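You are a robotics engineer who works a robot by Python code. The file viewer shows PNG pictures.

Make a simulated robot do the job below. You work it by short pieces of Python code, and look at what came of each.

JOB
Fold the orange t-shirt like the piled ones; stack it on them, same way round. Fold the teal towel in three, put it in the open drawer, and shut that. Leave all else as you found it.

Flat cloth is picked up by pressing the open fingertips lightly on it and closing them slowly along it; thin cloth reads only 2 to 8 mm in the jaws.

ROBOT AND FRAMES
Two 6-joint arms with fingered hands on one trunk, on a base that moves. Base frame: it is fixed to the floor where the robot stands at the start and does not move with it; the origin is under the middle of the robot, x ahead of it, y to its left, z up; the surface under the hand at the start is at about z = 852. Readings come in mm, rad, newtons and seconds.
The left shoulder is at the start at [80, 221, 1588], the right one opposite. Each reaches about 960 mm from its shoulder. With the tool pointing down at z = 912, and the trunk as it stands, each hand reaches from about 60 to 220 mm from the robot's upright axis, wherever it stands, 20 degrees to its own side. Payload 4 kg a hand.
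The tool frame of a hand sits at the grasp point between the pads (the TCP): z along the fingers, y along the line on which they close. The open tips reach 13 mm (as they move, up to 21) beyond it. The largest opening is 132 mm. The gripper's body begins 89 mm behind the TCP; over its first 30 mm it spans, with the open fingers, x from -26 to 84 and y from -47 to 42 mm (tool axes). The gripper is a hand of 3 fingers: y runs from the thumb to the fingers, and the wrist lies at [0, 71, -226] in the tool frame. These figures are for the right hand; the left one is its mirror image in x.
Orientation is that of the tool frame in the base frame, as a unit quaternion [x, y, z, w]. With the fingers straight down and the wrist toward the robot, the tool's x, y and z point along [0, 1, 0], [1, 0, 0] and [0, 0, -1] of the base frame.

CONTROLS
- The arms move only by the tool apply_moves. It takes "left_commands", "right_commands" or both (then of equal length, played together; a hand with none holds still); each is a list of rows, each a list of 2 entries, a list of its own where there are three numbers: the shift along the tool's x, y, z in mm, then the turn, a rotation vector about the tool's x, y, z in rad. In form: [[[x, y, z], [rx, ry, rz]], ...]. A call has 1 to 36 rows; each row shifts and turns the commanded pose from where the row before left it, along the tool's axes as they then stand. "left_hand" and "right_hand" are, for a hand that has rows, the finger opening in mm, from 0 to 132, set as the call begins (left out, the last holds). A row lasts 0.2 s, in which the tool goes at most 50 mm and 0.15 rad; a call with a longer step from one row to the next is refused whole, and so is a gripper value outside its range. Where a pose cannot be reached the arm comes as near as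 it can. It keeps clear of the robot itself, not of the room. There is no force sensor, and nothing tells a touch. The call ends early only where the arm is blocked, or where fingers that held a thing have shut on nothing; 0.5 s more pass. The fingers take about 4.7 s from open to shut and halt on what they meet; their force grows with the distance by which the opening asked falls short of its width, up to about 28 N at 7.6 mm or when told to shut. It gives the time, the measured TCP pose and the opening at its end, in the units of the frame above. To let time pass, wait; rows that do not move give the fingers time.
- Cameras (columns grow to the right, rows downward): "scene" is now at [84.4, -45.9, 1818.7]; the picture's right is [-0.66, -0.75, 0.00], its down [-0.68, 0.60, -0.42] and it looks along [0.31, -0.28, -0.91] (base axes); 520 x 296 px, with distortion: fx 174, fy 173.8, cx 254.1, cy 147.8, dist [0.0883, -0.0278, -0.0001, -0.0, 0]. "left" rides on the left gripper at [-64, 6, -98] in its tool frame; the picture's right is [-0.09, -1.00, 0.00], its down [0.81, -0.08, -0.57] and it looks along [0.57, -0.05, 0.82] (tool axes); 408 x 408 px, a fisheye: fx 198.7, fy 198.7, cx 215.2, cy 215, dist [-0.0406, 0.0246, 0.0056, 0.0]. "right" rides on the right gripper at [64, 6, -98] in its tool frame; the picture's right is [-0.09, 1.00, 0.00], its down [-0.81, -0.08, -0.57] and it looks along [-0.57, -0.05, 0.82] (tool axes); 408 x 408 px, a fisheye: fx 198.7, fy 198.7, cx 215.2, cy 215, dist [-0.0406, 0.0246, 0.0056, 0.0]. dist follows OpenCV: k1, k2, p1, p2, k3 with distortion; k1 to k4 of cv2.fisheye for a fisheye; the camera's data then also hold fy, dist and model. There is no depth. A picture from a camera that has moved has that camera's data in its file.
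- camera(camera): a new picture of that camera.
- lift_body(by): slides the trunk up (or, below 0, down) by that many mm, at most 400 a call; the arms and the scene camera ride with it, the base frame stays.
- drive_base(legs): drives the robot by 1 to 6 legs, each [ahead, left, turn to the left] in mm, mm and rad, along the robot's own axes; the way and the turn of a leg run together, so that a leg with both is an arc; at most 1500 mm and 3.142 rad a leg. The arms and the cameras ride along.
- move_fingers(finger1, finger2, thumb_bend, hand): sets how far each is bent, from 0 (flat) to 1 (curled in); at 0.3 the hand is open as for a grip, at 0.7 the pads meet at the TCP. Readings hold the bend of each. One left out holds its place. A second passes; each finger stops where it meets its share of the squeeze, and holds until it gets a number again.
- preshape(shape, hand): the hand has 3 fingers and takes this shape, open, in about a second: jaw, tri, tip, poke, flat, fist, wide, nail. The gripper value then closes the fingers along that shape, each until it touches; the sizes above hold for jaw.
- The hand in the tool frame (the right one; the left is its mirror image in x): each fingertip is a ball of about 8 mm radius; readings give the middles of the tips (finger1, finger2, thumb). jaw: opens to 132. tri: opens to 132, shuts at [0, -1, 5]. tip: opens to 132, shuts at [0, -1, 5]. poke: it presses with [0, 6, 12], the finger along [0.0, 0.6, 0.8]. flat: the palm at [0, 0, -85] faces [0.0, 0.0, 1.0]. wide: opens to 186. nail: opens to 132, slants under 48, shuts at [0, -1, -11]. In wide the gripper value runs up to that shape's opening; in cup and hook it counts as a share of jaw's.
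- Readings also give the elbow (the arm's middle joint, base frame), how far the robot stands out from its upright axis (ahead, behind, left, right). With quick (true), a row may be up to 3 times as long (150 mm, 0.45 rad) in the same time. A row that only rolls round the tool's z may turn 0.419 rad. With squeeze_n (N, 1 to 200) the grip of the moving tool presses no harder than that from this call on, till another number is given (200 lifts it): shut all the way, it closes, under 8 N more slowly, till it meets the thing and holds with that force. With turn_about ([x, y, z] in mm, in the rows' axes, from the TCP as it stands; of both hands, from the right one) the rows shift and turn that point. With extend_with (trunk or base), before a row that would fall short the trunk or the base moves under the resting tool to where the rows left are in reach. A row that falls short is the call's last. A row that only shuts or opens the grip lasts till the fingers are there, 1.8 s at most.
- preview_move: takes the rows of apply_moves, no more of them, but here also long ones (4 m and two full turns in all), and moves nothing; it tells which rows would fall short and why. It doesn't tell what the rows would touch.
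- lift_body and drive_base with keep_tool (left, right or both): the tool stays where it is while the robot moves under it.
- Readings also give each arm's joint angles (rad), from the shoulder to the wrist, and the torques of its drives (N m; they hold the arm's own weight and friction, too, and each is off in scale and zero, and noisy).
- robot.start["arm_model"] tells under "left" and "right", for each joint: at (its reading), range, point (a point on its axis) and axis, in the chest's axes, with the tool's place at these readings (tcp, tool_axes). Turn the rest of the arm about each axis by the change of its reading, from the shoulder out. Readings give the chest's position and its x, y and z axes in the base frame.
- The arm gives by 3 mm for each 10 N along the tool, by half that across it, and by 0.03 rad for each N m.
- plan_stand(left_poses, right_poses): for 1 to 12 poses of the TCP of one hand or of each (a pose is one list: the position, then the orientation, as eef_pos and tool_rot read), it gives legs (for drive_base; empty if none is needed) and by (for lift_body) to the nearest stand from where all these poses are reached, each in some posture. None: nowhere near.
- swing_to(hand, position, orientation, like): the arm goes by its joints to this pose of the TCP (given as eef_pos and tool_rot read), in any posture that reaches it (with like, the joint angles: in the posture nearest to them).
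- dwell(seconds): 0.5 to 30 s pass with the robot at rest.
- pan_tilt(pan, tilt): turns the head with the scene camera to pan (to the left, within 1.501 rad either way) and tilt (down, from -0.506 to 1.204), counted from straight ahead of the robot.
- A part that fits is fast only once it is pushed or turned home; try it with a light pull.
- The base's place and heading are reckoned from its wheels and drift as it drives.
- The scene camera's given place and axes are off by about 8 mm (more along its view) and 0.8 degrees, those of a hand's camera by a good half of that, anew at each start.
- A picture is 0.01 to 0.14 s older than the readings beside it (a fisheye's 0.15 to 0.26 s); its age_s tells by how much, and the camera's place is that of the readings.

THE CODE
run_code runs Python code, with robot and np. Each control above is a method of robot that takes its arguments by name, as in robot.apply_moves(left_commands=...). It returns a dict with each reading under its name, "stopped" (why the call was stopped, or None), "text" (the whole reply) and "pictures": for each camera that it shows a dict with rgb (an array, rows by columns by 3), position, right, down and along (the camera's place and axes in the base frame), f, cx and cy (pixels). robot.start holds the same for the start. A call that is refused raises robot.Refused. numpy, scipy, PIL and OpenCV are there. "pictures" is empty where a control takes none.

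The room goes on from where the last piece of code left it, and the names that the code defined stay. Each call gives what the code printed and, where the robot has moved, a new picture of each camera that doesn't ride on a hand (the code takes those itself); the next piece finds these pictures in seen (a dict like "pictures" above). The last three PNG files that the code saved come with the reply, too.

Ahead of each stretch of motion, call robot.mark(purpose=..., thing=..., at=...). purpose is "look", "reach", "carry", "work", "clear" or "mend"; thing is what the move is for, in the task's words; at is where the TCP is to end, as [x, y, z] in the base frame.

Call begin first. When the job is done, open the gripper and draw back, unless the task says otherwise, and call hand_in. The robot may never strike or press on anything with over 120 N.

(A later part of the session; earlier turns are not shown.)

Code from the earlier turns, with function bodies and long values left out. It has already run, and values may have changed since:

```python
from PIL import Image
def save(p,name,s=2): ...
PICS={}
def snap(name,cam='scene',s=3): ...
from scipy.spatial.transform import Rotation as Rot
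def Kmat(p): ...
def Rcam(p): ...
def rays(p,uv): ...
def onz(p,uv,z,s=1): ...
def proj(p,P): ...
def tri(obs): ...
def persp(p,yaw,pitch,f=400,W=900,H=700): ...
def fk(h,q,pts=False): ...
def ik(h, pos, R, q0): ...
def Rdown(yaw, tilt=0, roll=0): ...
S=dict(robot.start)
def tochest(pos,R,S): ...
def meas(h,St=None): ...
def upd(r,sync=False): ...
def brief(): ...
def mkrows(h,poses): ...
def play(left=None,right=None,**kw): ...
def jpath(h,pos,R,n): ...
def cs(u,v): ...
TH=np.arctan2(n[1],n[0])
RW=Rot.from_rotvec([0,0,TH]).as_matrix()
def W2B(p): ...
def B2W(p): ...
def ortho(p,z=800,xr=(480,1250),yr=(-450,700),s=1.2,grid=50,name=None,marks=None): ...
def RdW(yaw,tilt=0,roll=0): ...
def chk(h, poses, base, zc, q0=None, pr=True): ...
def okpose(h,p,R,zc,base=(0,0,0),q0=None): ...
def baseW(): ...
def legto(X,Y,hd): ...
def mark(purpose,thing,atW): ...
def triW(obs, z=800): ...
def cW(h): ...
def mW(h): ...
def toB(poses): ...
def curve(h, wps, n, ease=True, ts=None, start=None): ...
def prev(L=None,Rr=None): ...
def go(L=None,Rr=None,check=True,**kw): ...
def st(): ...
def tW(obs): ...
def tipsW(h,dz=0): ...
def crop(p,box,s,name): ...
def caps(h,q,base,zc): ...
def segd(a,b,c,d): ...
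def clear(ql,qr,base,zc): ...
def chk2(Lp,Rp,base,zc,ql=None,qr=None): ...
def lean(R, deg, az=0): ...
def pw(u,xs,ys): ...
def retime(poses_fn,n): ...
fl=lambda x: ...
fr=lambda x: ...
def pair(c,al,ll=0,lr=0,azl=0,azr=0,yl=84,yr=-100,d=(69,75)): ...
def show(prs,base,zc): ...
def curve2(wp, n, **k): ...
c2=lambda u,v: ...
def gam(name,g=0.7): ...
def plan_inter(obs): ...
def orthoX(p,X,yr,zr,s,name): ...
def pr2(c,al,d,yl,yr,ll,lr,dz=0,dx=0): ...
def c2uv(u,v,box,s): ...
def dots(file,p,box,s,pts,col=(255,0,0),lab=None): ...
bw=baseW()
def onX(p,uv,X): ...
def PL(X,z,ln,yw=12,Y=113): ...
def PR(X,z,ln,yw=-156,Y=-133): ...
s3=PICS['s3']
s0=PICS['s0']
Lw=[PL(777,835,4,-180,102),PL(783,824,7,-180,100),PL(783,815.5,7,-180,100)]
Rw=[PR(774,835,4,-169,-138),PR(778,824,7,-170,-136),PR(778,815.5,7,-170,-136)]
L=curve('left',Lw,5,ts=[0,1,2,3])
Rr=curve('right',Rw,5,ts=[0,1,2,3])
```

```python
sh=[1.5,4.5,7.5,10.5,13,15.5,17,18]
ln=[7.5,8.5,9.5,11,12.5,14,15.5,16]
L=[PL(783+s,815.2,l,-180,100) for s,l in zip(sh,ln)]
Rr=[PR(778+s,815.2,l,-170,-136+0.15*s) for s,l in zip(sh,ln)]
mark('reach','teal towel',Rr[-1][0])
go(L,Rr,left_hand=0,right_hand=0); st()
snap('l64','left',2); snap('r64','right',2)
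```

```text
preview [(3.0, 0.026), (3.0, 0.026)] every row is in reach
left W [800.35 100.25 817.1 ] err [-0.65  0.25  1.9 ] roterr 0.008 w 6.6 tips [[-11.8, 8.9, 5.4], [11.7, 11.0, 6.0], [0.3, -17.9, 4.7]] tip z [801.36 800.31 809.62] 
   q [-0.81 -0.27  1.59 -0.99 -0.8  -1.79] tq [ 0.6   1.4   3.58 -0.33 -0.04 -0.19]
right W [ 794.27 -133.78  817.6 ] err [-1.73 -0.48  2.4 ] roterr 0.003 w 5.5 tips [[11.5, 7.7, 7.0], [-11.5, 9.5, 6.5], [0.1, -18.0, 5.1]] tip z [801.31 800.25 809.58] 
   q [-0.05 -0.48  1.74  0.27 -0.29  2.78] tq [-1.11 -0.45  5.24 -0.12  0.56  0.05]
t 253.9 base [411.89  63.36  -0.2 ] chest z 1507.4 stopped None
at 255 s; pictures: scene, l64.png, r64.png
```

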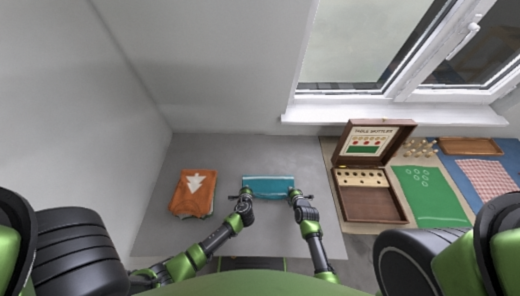

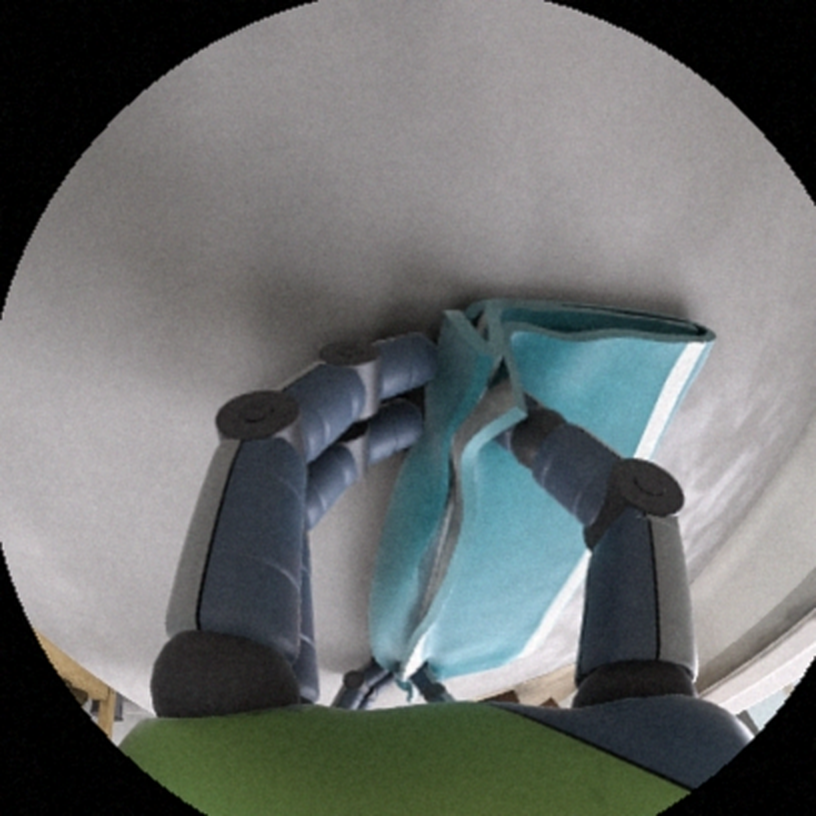

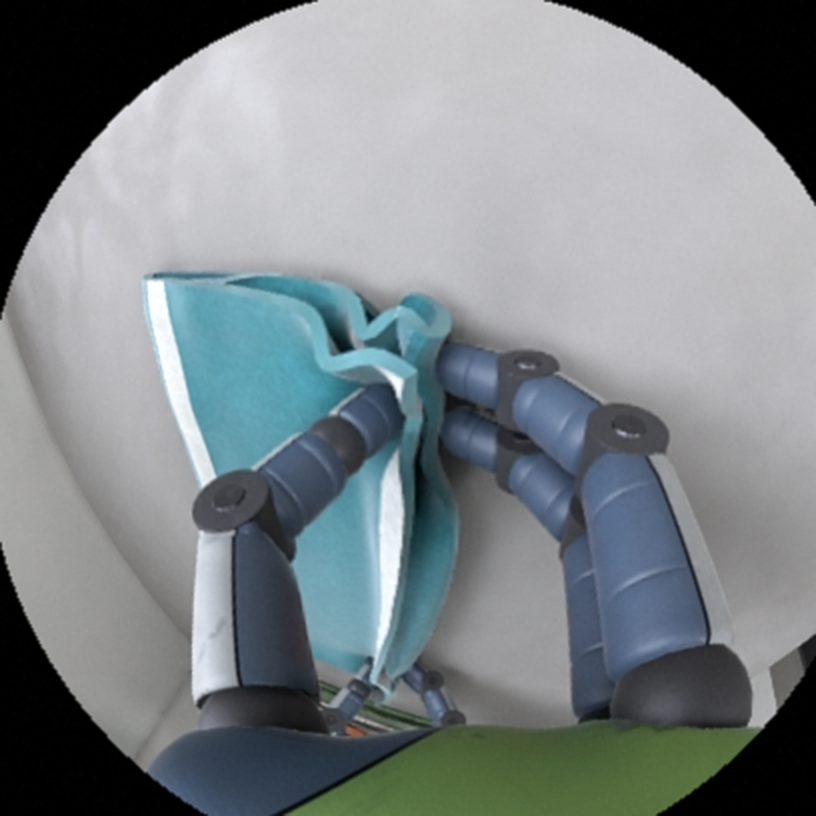

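```python
ql=np.array(S['left_joint angles']); qr=np.array(S['right_joint angles']); zc=S['chest position'][2]
Lw=[PL(818,870,15,-180,100),PL(850,950,10,-180,100),PL(858,1035,6,-180,100)]
Rw=[PR(814,870,15,-170,-133.5),PR(847,950,10,-170,-134),PR(855,1035,6,-170,-134)]
L=curve('left',Lw,11,ts=[0,60,145,230]); Rr=curve('right',Rw,11,ts=[0,60,145,230])
a,b=chk2(L[::3]+L[-1:],Rr[::3]+Rr[-1:],bw,zc,ql,qr)
mark('carry','teal towel',Rr[-1][0]+np.array([0,0,76]))
go(L,Rr)
r=robot.lift_body(by=76); upd(r,True); st(); print(S['stands out'])
snap('l65','left',2); snap('s65','scene',3); snap('r65','right',2)
```

```text
[804. 100. 827.] [-0.78 -0.27  1.62 -0.94 -0.81 -1.87] 0 | [ 800. -133.  827.] [-0.06 -0.47  1.76  0.2  -0.33  2.85] 0 (122, 'wr', 'wr')
[824. 100. 885.] [-0.72 -0.26  1.8  -0.75 -0.89 -2.13] 0 | [ 820. -134.  885.] [-0.05 -0.44  1.93  0.14 -0.56  2.92] 0 (122, 'wr', 'wr')
[851. 100. 959.] [-0.63 -0.17  1.96 -0.53 -1.09 -2.44] 0 | [ 848. -134.  959.] [-0.04 -0.34  2.1   0.11 -0.91  2.97] 0 (122, 'wr', 'wr')
[ 858.  100. 1021.] [-0.6  -0.09  2.09 -0.44 -1.3  -2.58] 0 | [ 855. -134. 1021.] [-0.04 -0.25  2.23  0.1  -1.17  3.  ] 0 (122, 'wr', 'wr')
[ 858.  100. 1035.] [-0.59 -0.07  2.11 -0.42 -1.35 -2.61] 0 | [ 855. -134. 1035.] [-0.04 -0.23  2.26  0.09 -1.23  3.  ] 0 (122, 'wr', 'wr')
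preview [(26.9, 0.027), (27.0, 0.027)] every row is in reach
left W [ 858.14  100.52 1110.3 ] err [0. 0. 0.] roterr 0.0 w 5.0 tips [[-11.8, 4.7, 6.1], [11.6, 4.4, 5.1], [-0.6, -16.9, 3.9]] tip z [1095.73 1096.77 1100.21] 
   q [-0.6  -0.09  2.13 -0.43 -1.35 -2.6 ] tq [ 0.42  6.33  5.89 -0.2   0.37 -0.33]
right W [ 855.72 -134.14 1110.3 ] err [0. 0. 0.] roterr 0.0 w 5.3 tips [[11.8, 2.5, 3.4], [-11.8, 1.9, 4.1], [0.1, -15.7, 2.9]] tip z [1098.88 1097.81 1101.04] 
   q [-0.03 -0.24  2.27  0.1  -1.23  3.  ] tq [-0.42  4.53  6.92  0.07  0.55 -0.03]
t 259.5 base [411.99  63.39  -0.2 ] chest z 1583.5 stopped None
[500.0, 290.0, 320.0, 300.0]
at 261 s; pictures: scene, l65.png, s65.png, r65.png
```

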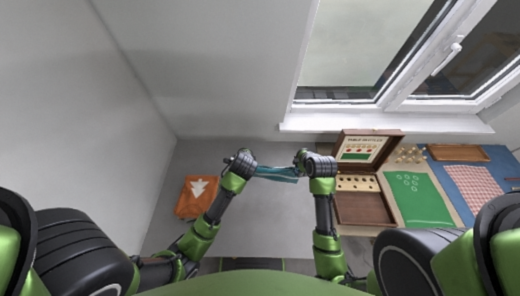

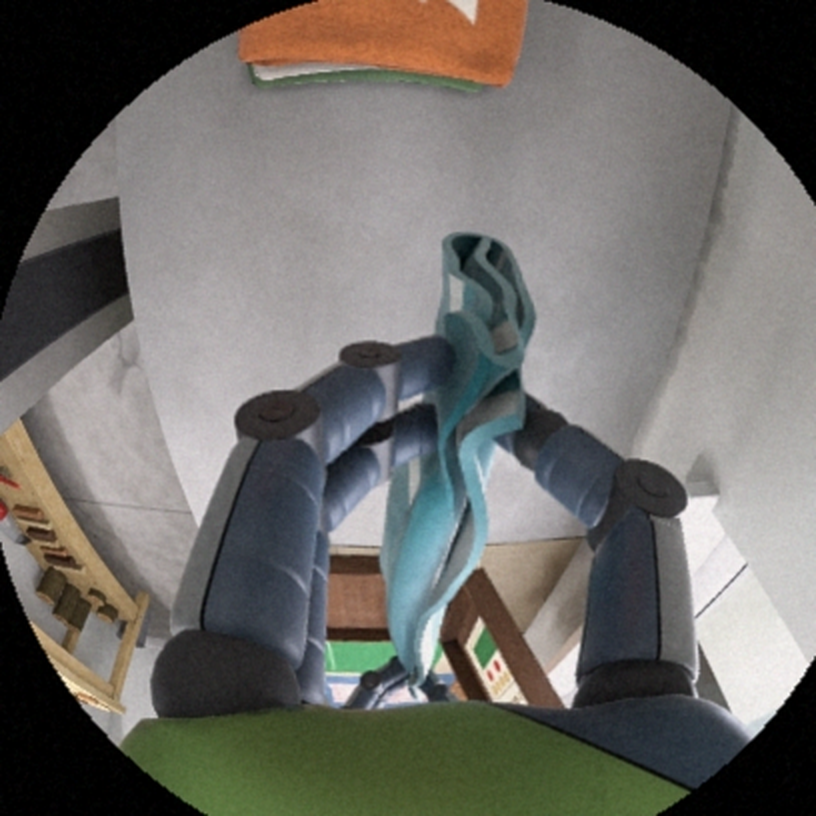

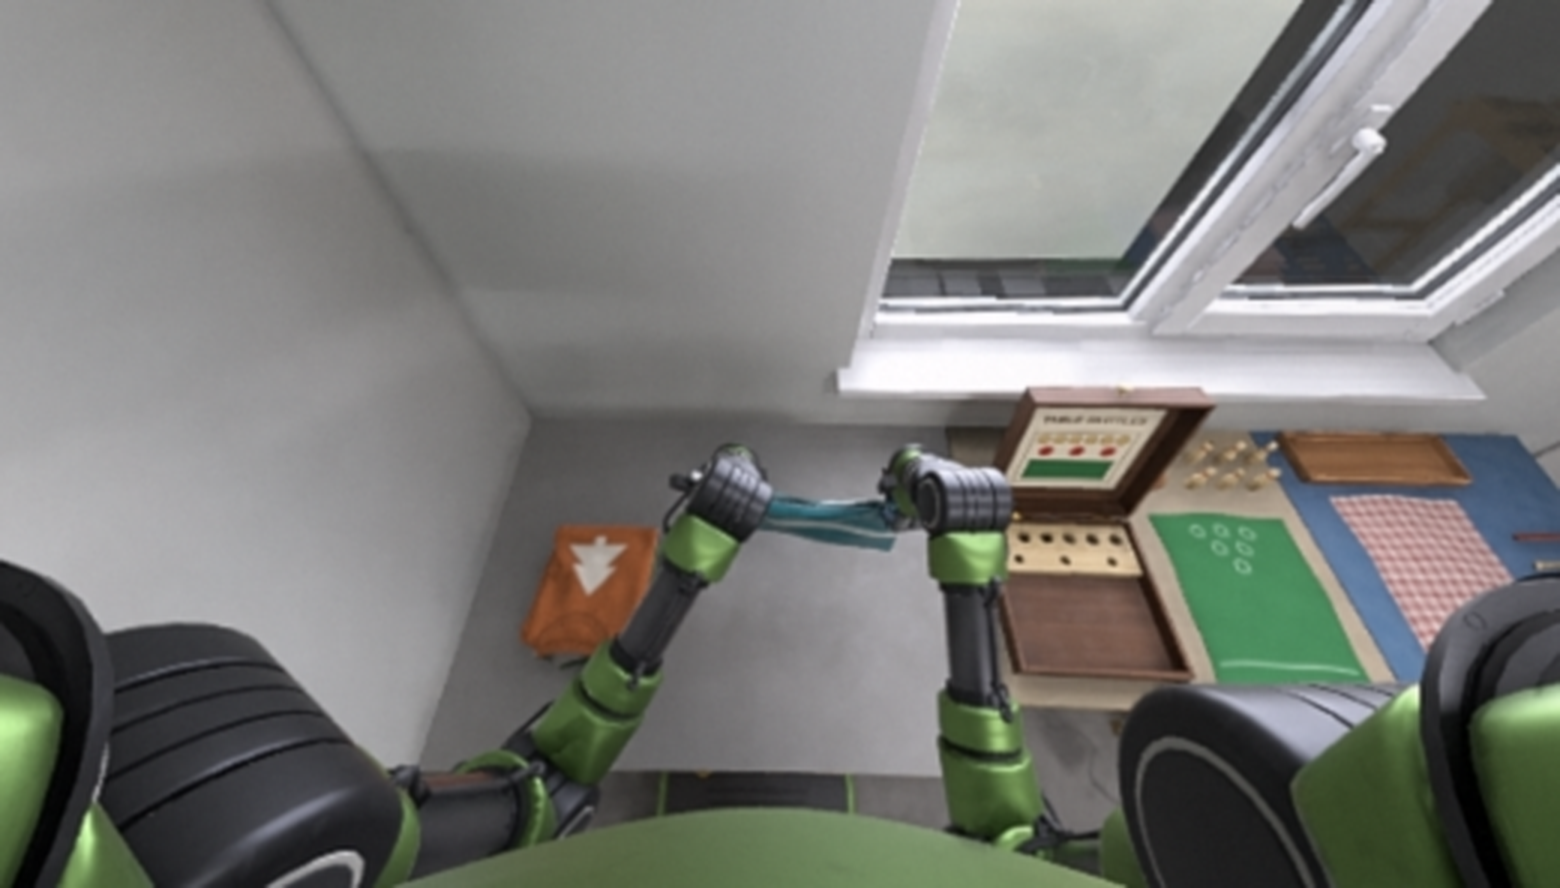

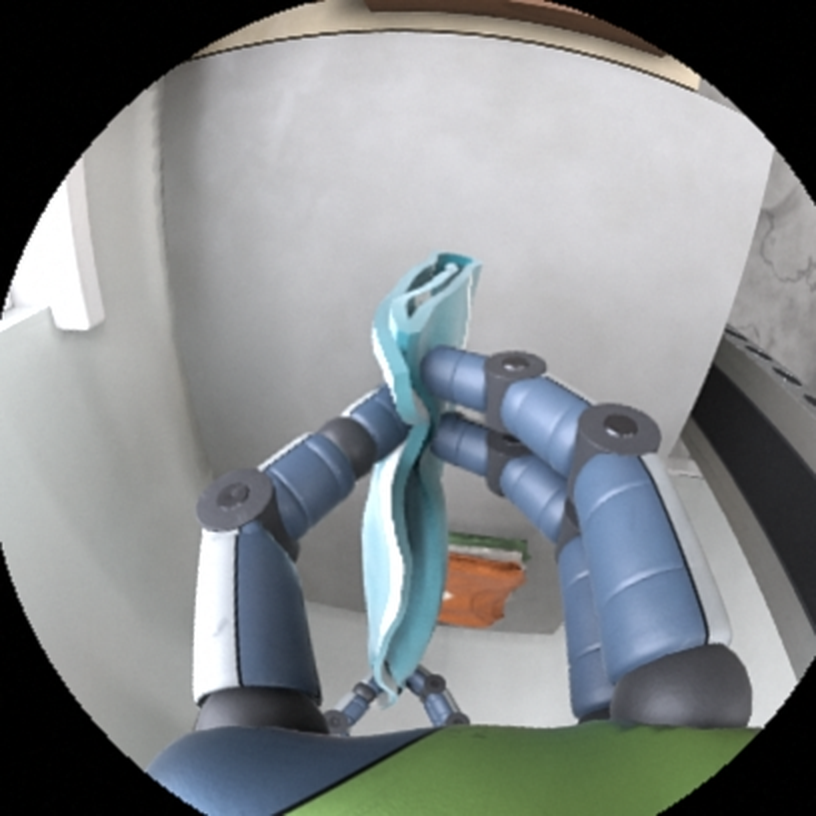

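```python
def legs_thru(ps):
    bx,by,bh=baseW(); out=[]
    for X,Y,hd in ps:
        dt=np.radians(hd-bh); d=np.array([X-bx,Y-by]); a=np.radians(bh)+dt/2
        l=np.array([[np.cos(a),np.sin(a)],[-np.sin(a),np.cos(a)]])@d
        if abs(dt)>1e-6: l*=(dt/2)/np.sin(dt/2)
        out.append([float(l[0]),float(l[1]),float(dt)]); bx,by,bh=X,Y,hd
    return out
lg=legs_thru([(110,85,-10),(-20,105,-120),(-130,110,-179.5)]); print(lg)
mark('carry','teal towel',(-573,307,1110))
r=robot.drive_base(legs=lg); upd(r,True); print(r['text'][:300]); st()
snap('l66','left',2); snap('s66','scene',3); snap('r66','right',2)
```

```text
[[-303.0818218870689, -5.322644990328064, -0.17104763834680378], [-85.62370557243113, -128.16351402731556, -1.9198621771937625], [96.79415181483517, -62.50532549345781, -1.038470904936626]]
time: 270.8
left_eef_pos: [518.4, -263.2, 1110.4]
left_tool_rot: [-0.582, 0.811, -0.044, 0.03]
left_width: 4.4
left_shape: jaw
left_bend: [0.71, 0.72, 0.65]
left_fingertips: [[-11.8, 4.7, 6.1], [12.3, 3.5, 4.8], [0.2, -14.2, 2.7]]
left_joint angles: [-0.604, -0.087, 0.0, 2.129, -0.435, -1.353, -2.59
left W [-573.52   95.32 1110.4 ] err [0. 0. 0.] roterr 0.0 w 4.4 tips [[-11.8, 4.7, 6.1], [12.3, 3.5, 4.8], [0.2, -14.2, 2.7]] tip z [1095.8  1097.29 1101.23] 
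   q [-0.6  -0.09  2.13 -0.43 -1.35 -2.59] tq [ 0.78  6.72  5.52 -0.57  0.32 -0.36]
right W [-566.24  329.21 1111.1 ] err [0. 0. 0.] roterr 0.0 w 4.7 tips [[12.0, -0.1, 4.2], [-11.8, 1.9, 4.1], [-0.2, -14.0, 2.1]] tip z [1099.15 1098.62 1102.45] 
   q [-0.04 -0.24  2.28  0.1  -1.23  3.  ] tq [-0.45  4.6   6.7  -0.35  0.52  0.  ]
t 270.8 base [-126.46  120.58  178.4 ] chest z 1583.6 stopped None
at 271 s; pictures: scene, l66.png, s66.png, r66.png
```

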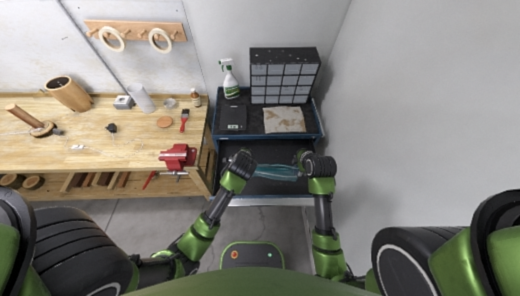

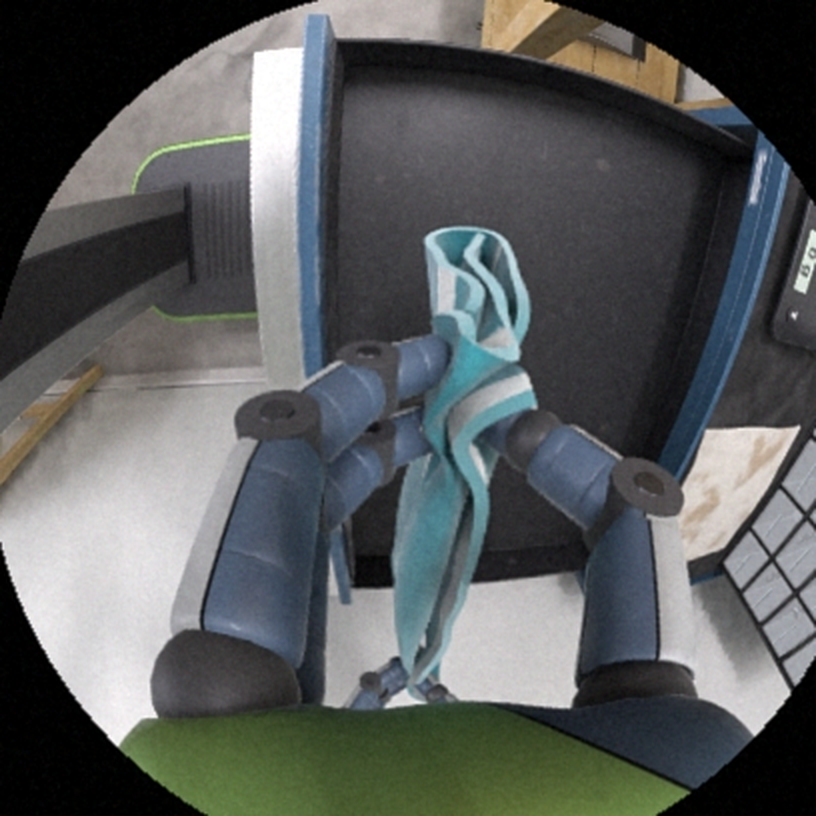

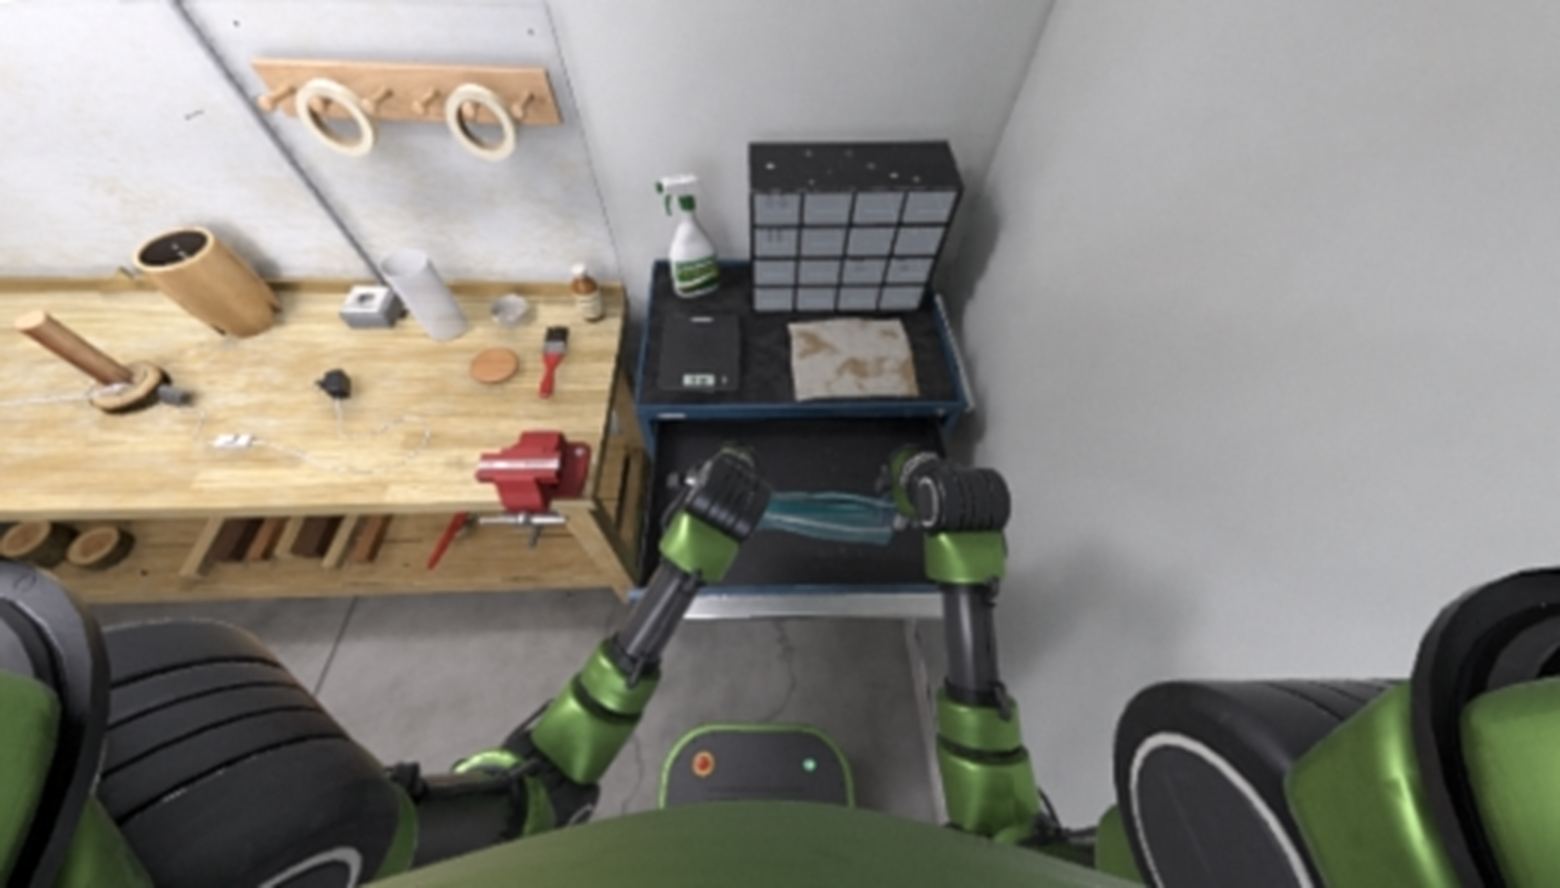

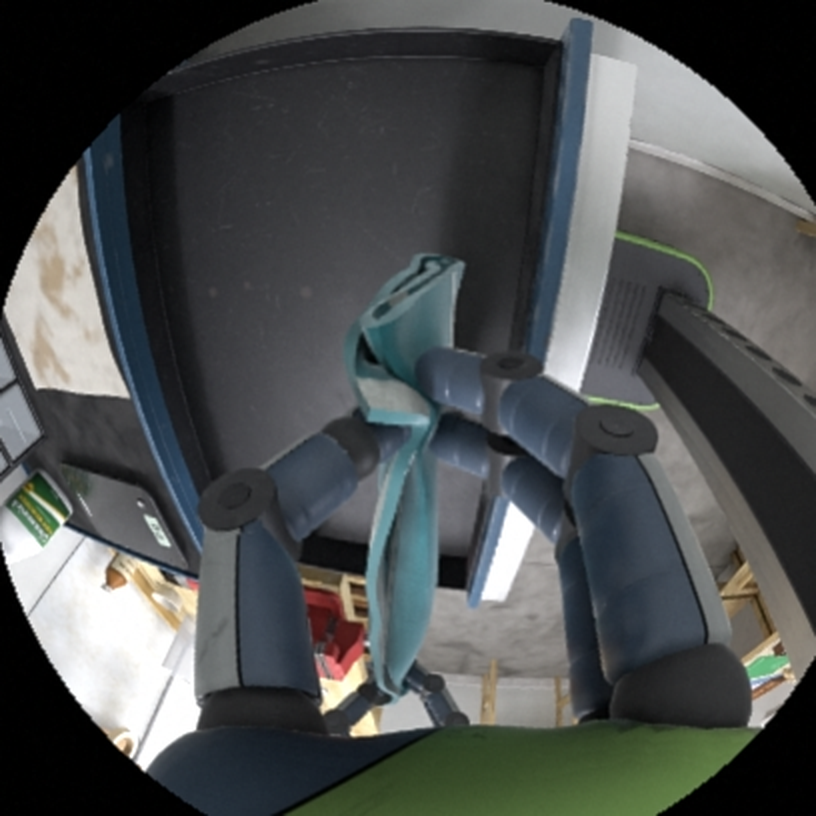

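```python
l66,r66,s66=PICS['l66'],PICS['r66'],PICS['s66']
crop(l66,(110,0,408,120),4,'c1.png'); gam('c1.png',0.6)
crop(r66,(30,0,340,100),4,'c2.png'); gam('c2.png',0.6)
a=Image.fromarray(l66['rgb']).crop((150,250,330,320)).resize((900,350),Image.BICUBIC); b=Image.fromarray(r66['rgb']).crop((100,240,280,310)).resize((900,350),Image.BICUBIC)
im=Image.new('RGB',(900,700)); im.paste(a,(0,0)); im.paste(b,(0,350)); im.save('c3.png'); gam('c3.png',0.6)
```

```text
at 271 s; pictures: c1.png, c2.png, c3.png
```

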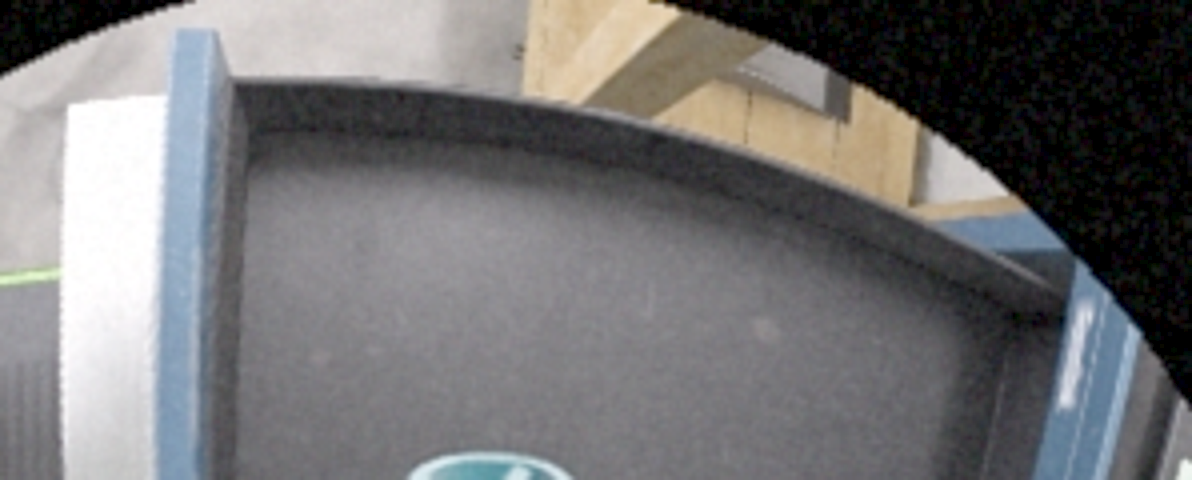

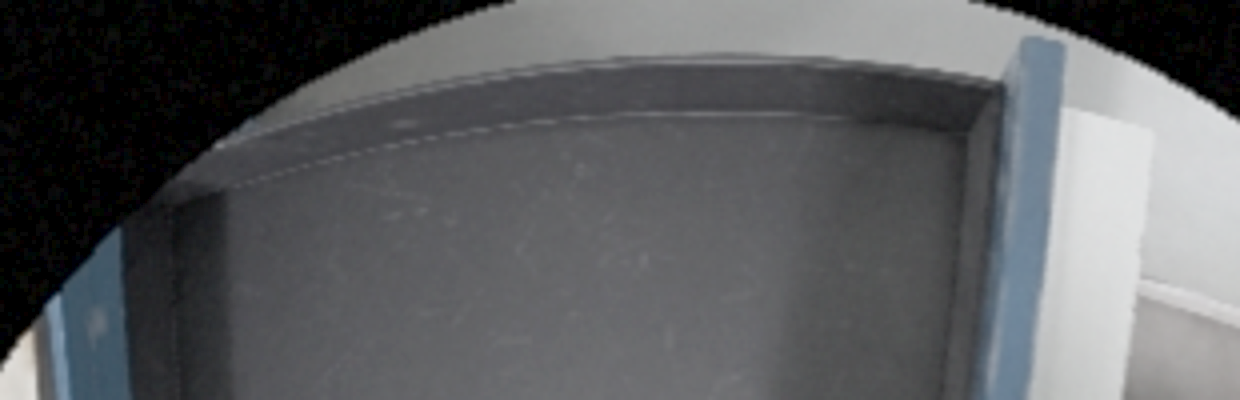

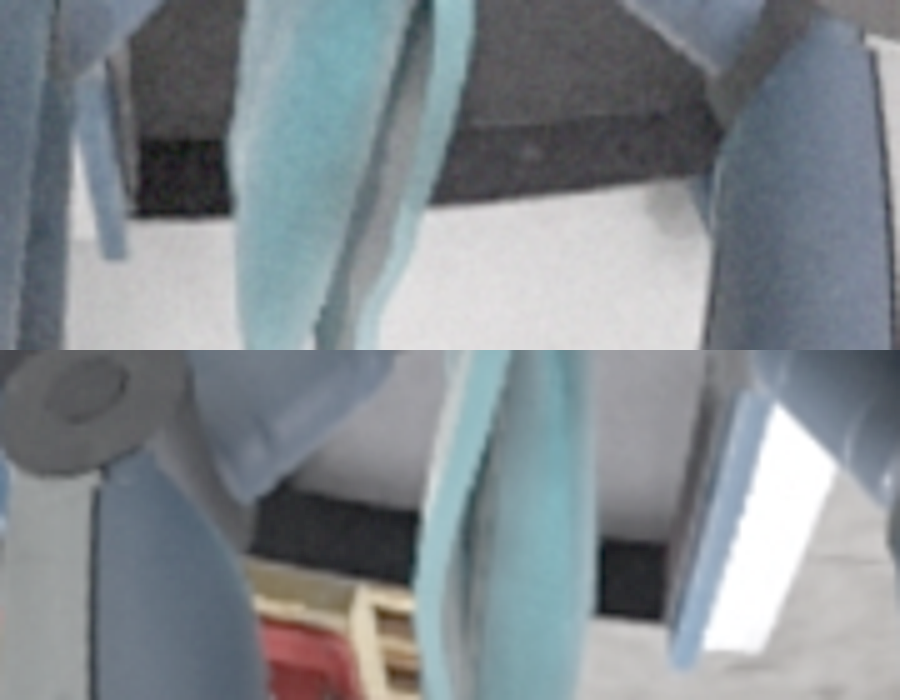

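```python
TH_table=TH; RW_table=RW.copy()
TH=TH_table-np.pi; RW=Rot.from_rotvec([0,0,TH]).as_matrix()
print(baseW(), cW('left')[0], cW('right')[0])
LA=lambda u,v:(l66,c2uv(u,v,(110,0),4),1); RA=lambda u,v:(r66,c2uv(u,v,(30,0),4),1)
LB=lambda u,v:(l66,c2uv(u,v,(150,250),5),1); RB=lambda u,v:(r66,c2uv(u,v-350,(100,240),5),1)
F={}
F['panel L outer']=tW([LA(176,30),RB(693,668)])
F['panel L inner']=tW([LA(216,30),RB(673,668)])
F['panel R outer']=tW([LB(106,260),RA(1066,44)])
F['panel R inner']=tW([LB(127,260),RA(1023,38)])
F['handle L tip']=tW([LA(70,103),RB(762,654)])
F['handle R tip']=tW([LB(72,240),RA(1153,130)])
F['handle L root']=tW([LA(166,96),RB(703,652)])
F['floor FL']=tW([LA(248,130),RB(668,542)])
F['floor FR']=tW([LB(138,140),RA(966,131)])
F['wall FL top']=tW([LA(234,78),RB(668,622)])
F['wall FR top']=tW([LB(136,217),RA(1002,83)])
F['rag FL']=tW([(l66,(707,428),2),(r66,(132,400),2),(s66,(795,400),3)])
F['rag BL']=tW([(l66,(801,425),2),(r66,(37,389),2),(s66,(788,322),3)])
for k,v in F.items(): print(k,np.round(v[0],1),v[1])
ortho(l66,856,(400,1000),(-560,180),1.3,50,'c1.png'); gam('c1.png',0.6)
ortho(r66,856,(400,1000),(-560,180),1.3,50,'c2.png'); gam('c2.png',0.6)
```

```text
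(np.float64(126.46248564197398), np.float64(-120.58026258577114), np.float64(-1.5981301654667415)) [ 573.52  -95.32 1110.4 ] [ 566.24 -329.21 1111.1 ]
panel L outer [495.  100.4 921.5] [2.8, 2.8]
panel L inner [507.7  98.5 923.7] [3.9, 3.9]
panel R outer [ 494.2 -539.7  921.5] [4.9, 4.9]
panel R inner [ 507.8 -538.7  921.3] [3.5, 3.5]
handle L tip [460.6  74.8 923.6] [2.8, 2.8]
handle R tip [ 471.9 -508.6  930.2] [12.5, 12.5]
handle L root [494.1  72.5 926.7] [3.2, 3.2]
floor FL [513.9  84.5 843.6] [1.5, 1.5]
floor FR [ 514.1 -525.7  842.4] [3.5, 3.5]
wall FL top [512.3  89.1 898.5] [3.1, 3.1]
wall FR top [ 511.6 -528.9  897.6] [5.4, 5.4]
rag FL [ 898.2 -207.6  953.2] [2.0, 2.7, 2.5]
rag BL [1129.2 -204.6  949.2] [2.1, 2.0, 2.2]
at 271 s; pictures: c1.png, c2.png
```

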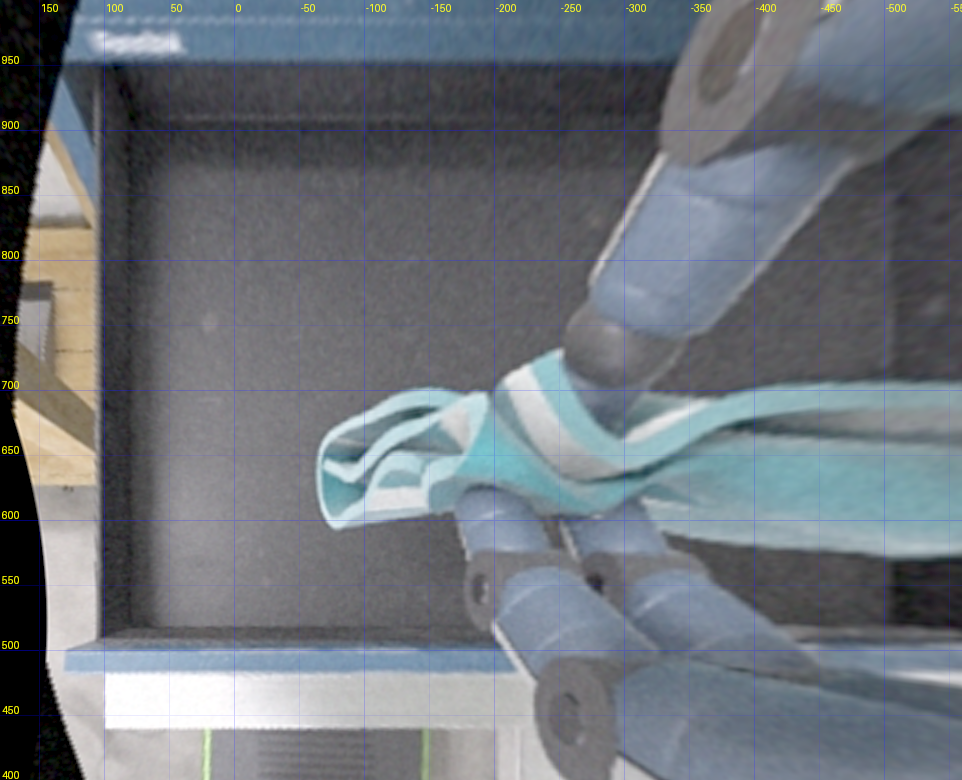

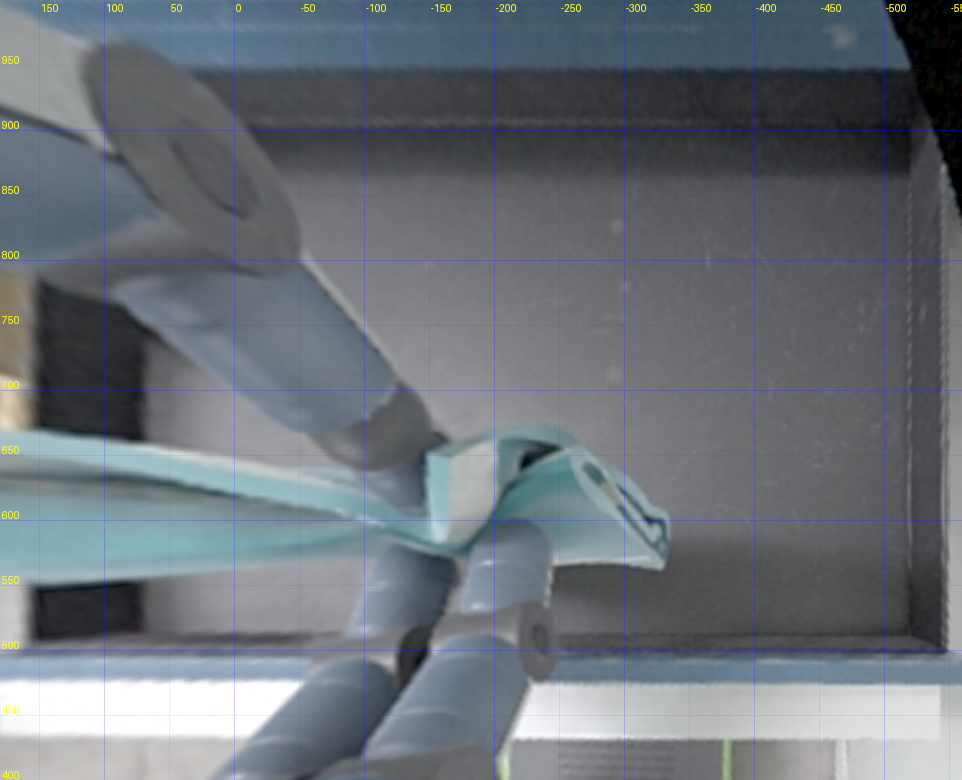

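```python
ql=np.array(S['left_joint angles']); qr=np.array(S['right_joint angles']); zc=S['chest position'][2]; bw=baseW()
pts=[(690,1085,8),(778,1025,11),(772,972,14),(730,925,17),(690,893,18),(668,877,18)]
Lw=[PL(x+2,z,l,-180,-98) for x,z,l in pts]
Rw=[PR(x-2,z,l,-167,-333) for x,z,l in pts]
ts=[0,105,210,280,355,420,460]
L=curve('left',Lw,20,ts=ts); Rr=curve('right',Rw,20,ts=ts)
a,b=chk2(L[::3]+L[-1:],Rr[::3]+Rr[-1:],bw,zc,ql,qr); prev(L,Rr)
```

```text
[ 591.  -96. 1109.] [-0.57 -0.04  2.07 -0.42 -1.33 -2.61] 0 | [ 584. -330. 1109.] [-0.03 -0.18  2.21  0.11 -1.23  2.98] 0 (124, 'wr', 'wr')
[ 657.  -98. 1096.] [-0.49  0.09  1.88 -0.39 -1.23 -2.65] 0 | [ 652. -332. 1096.] [-0.01 -0.02  2.    0.15 -1.17  2.92] 0 (126, 'wr', 'wr')
[ 735.  -98. 1066.] [-0.41  0.24  1.59 -0.38 -1.05 -2.65] 0 | [ 732. -333. 1066.] [-0.01  0.15  1.7   0.19 -1.02  2.86] 0 (127, 'wr', 'wr')
[ 779.  -98. 1011.] [-0.38  0.32  1.3  -0.45 -0.81 -2.56] 0 | [ 775. -333. 1011.] [-0.01  0.23  1.42  0.23 -0.77  2.79] 0 (127, 'wr', 'wr')
[759. -98. 949.] [-0.41  0.26  1.18 -0.65 -0.62 -2.33] 0 | [ 755. -333.  949.] [-0.01  0.16  1.31  0.31 -0.54  2.69] 0 (127, 'wr', 'wr')
[711. -98. 907.] [-0.47  0.15  1.18 -0.86 -0.56 -2.08] 0 | [ 707. -333.  907.] [-0.01  0.03  1.32  0.43 -0.4   2.56] 0 (127, 'wr', 'wr')
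[677. -98. 882.] [-0.51  0.09  1.17 -0.99 -0.55 -1.92] 0 | [ 673. -333.  882.] [-0.01 -0.04  1.32  0.53 -0.33  2.45] 0 (127, 'wr', 'wr')
[670. -98. 877.] [-0.52  0.08  1.17 -1.01 -0.55 -1.89] 0 | [ 666. -333.  877.] [-0.01 -0.05  1.32  0.55 -0.32  2.43] 0 (127, 'wr', 'wr')
preview [(32.3, 0.022), (32.4, 0.022)] every row is in reach
at 271 s; pictures: scene
```

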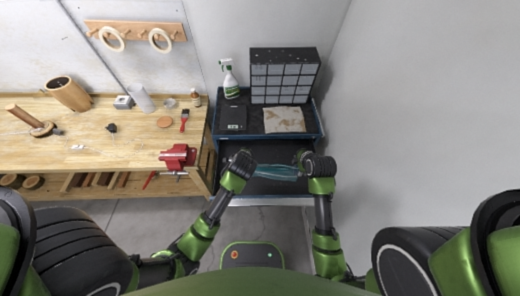

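```python
mark('carry','teal towel',Rr[-1][0])
go(L,Rr); st()
snap('l67','left',2); snap('s67','scene',3); snap('r67','right',2)
```

```text
preview [(32.3, 0.022), (32.4, 0.022)] every row is in reach
left W [670.07 -97.62 877.2 ] err [0.07 0.38 0.2 ] roterr 0.005 w 4.4 tips [[-11.8, 4.7, 6.1], [12.1, 3.3, 3.6], [0.2, -14.2, 2.7]] tip z [861.97 864.75 870.96] 
   q [-0.53  0.06  1.2  -1.   -0.56 -1.9 ] tq [ 0.83  8.01  4.3  -0.43 -0.07 -0.46]
right W [ 666.29 -332.61  877.8 ] err [0.29 0.39 0.8 ] roterr 0.002 w 4.8 tips [[12.0, -0.1, 4.2], [-11.8, 1.9, 4.1], [0.3, -13.9, 3.5]] tip z [866.67 864.51 870.65] 
   q [-0.01 -0.07  1.35  0.53 -0.32  2.44] tq [-0.34  6.48  5.52 -0.14  0.59 -0.05]
t 275.5 base [ 126.49 -120.68   -1.6 ] chest z 1583.6 stopped None
at 276 s; pictures: scene, l67.png, s67.png, r67.png
```

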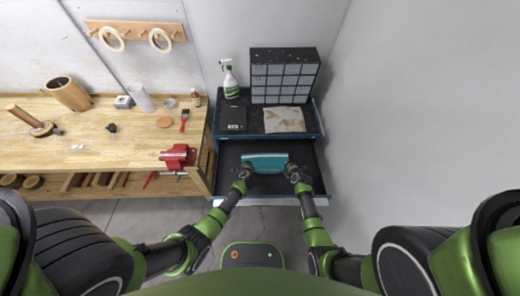

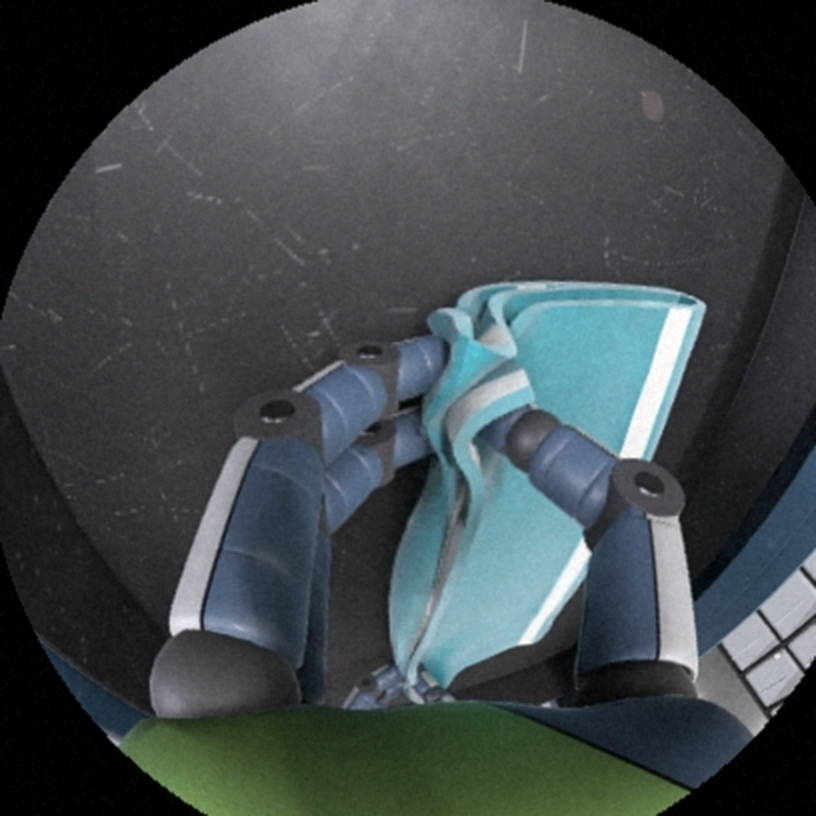

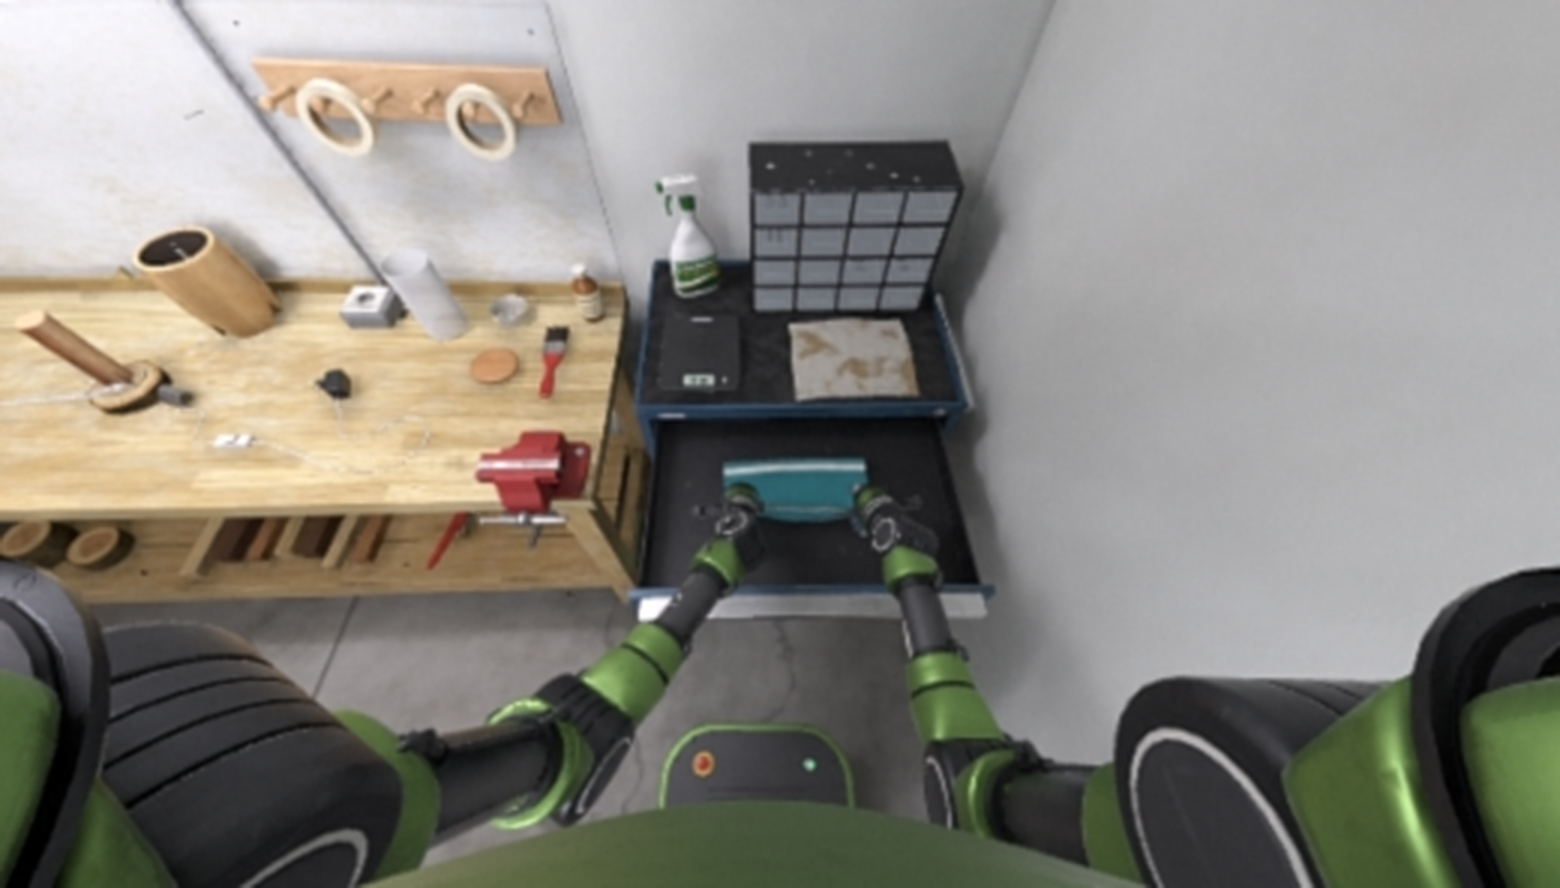

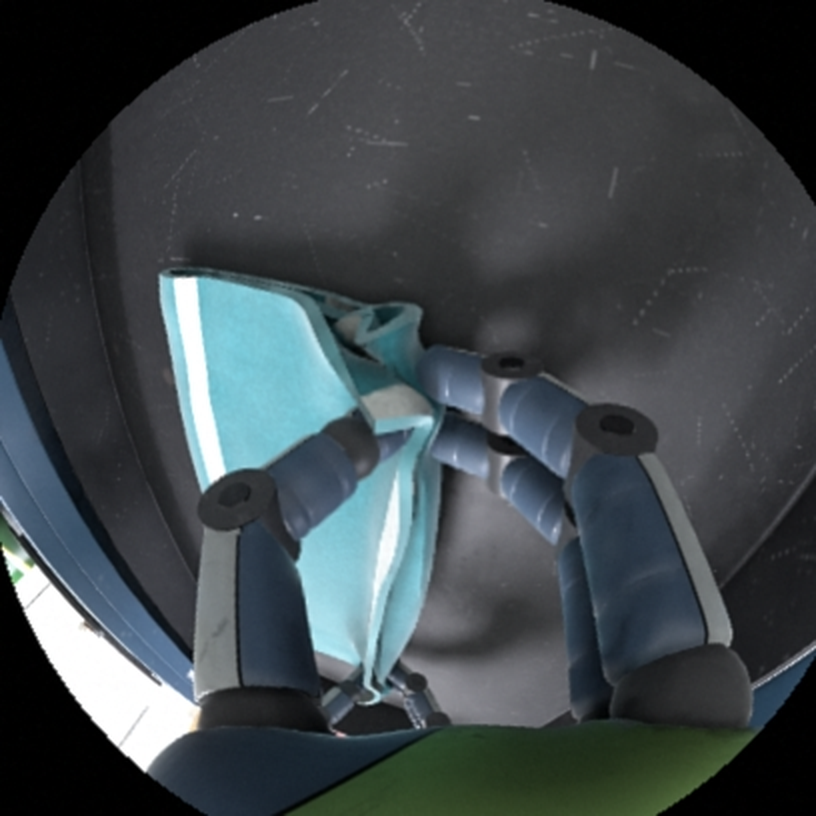

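```python
l67,r67,s67=PICS['l67'],PICS['r67'],PICS['s67']
print(tW([(l67,(652,105),2),(l66,(602,164),2)]))
print(tW([(r67,(168,378),2),(r66,(213,292),2)]))
print('far L corner',tW([(l67,(703,303),2),(s67,(724,463),3)]))
print('far R corner',tW([(r67,(163,272),2),(l67,(540,642),2)]))
ortho(l67,858,(600,860),(-420,0),2.5,50,'c1.png',marks=list(tipsW('left')))
ortho(r67,858,(600,860),(-420,0),2.5,50,'c2.png',marks=list(tipsW('right')))
```

```text
(array([754.53,  19.74, 850.84]), [0.5, 0.5])
(array([ 827.33, -292.75,  853.26]), [0.4, 0.4])
far L corner (array([803.43, -54.79, 863.48]), [2.0, 2.0])
far R corner (array([ 801.3 , -359.2 ,  867.22]), [2.8, 2.8])
at 276 s; pictures: c1.png, c2.png
```

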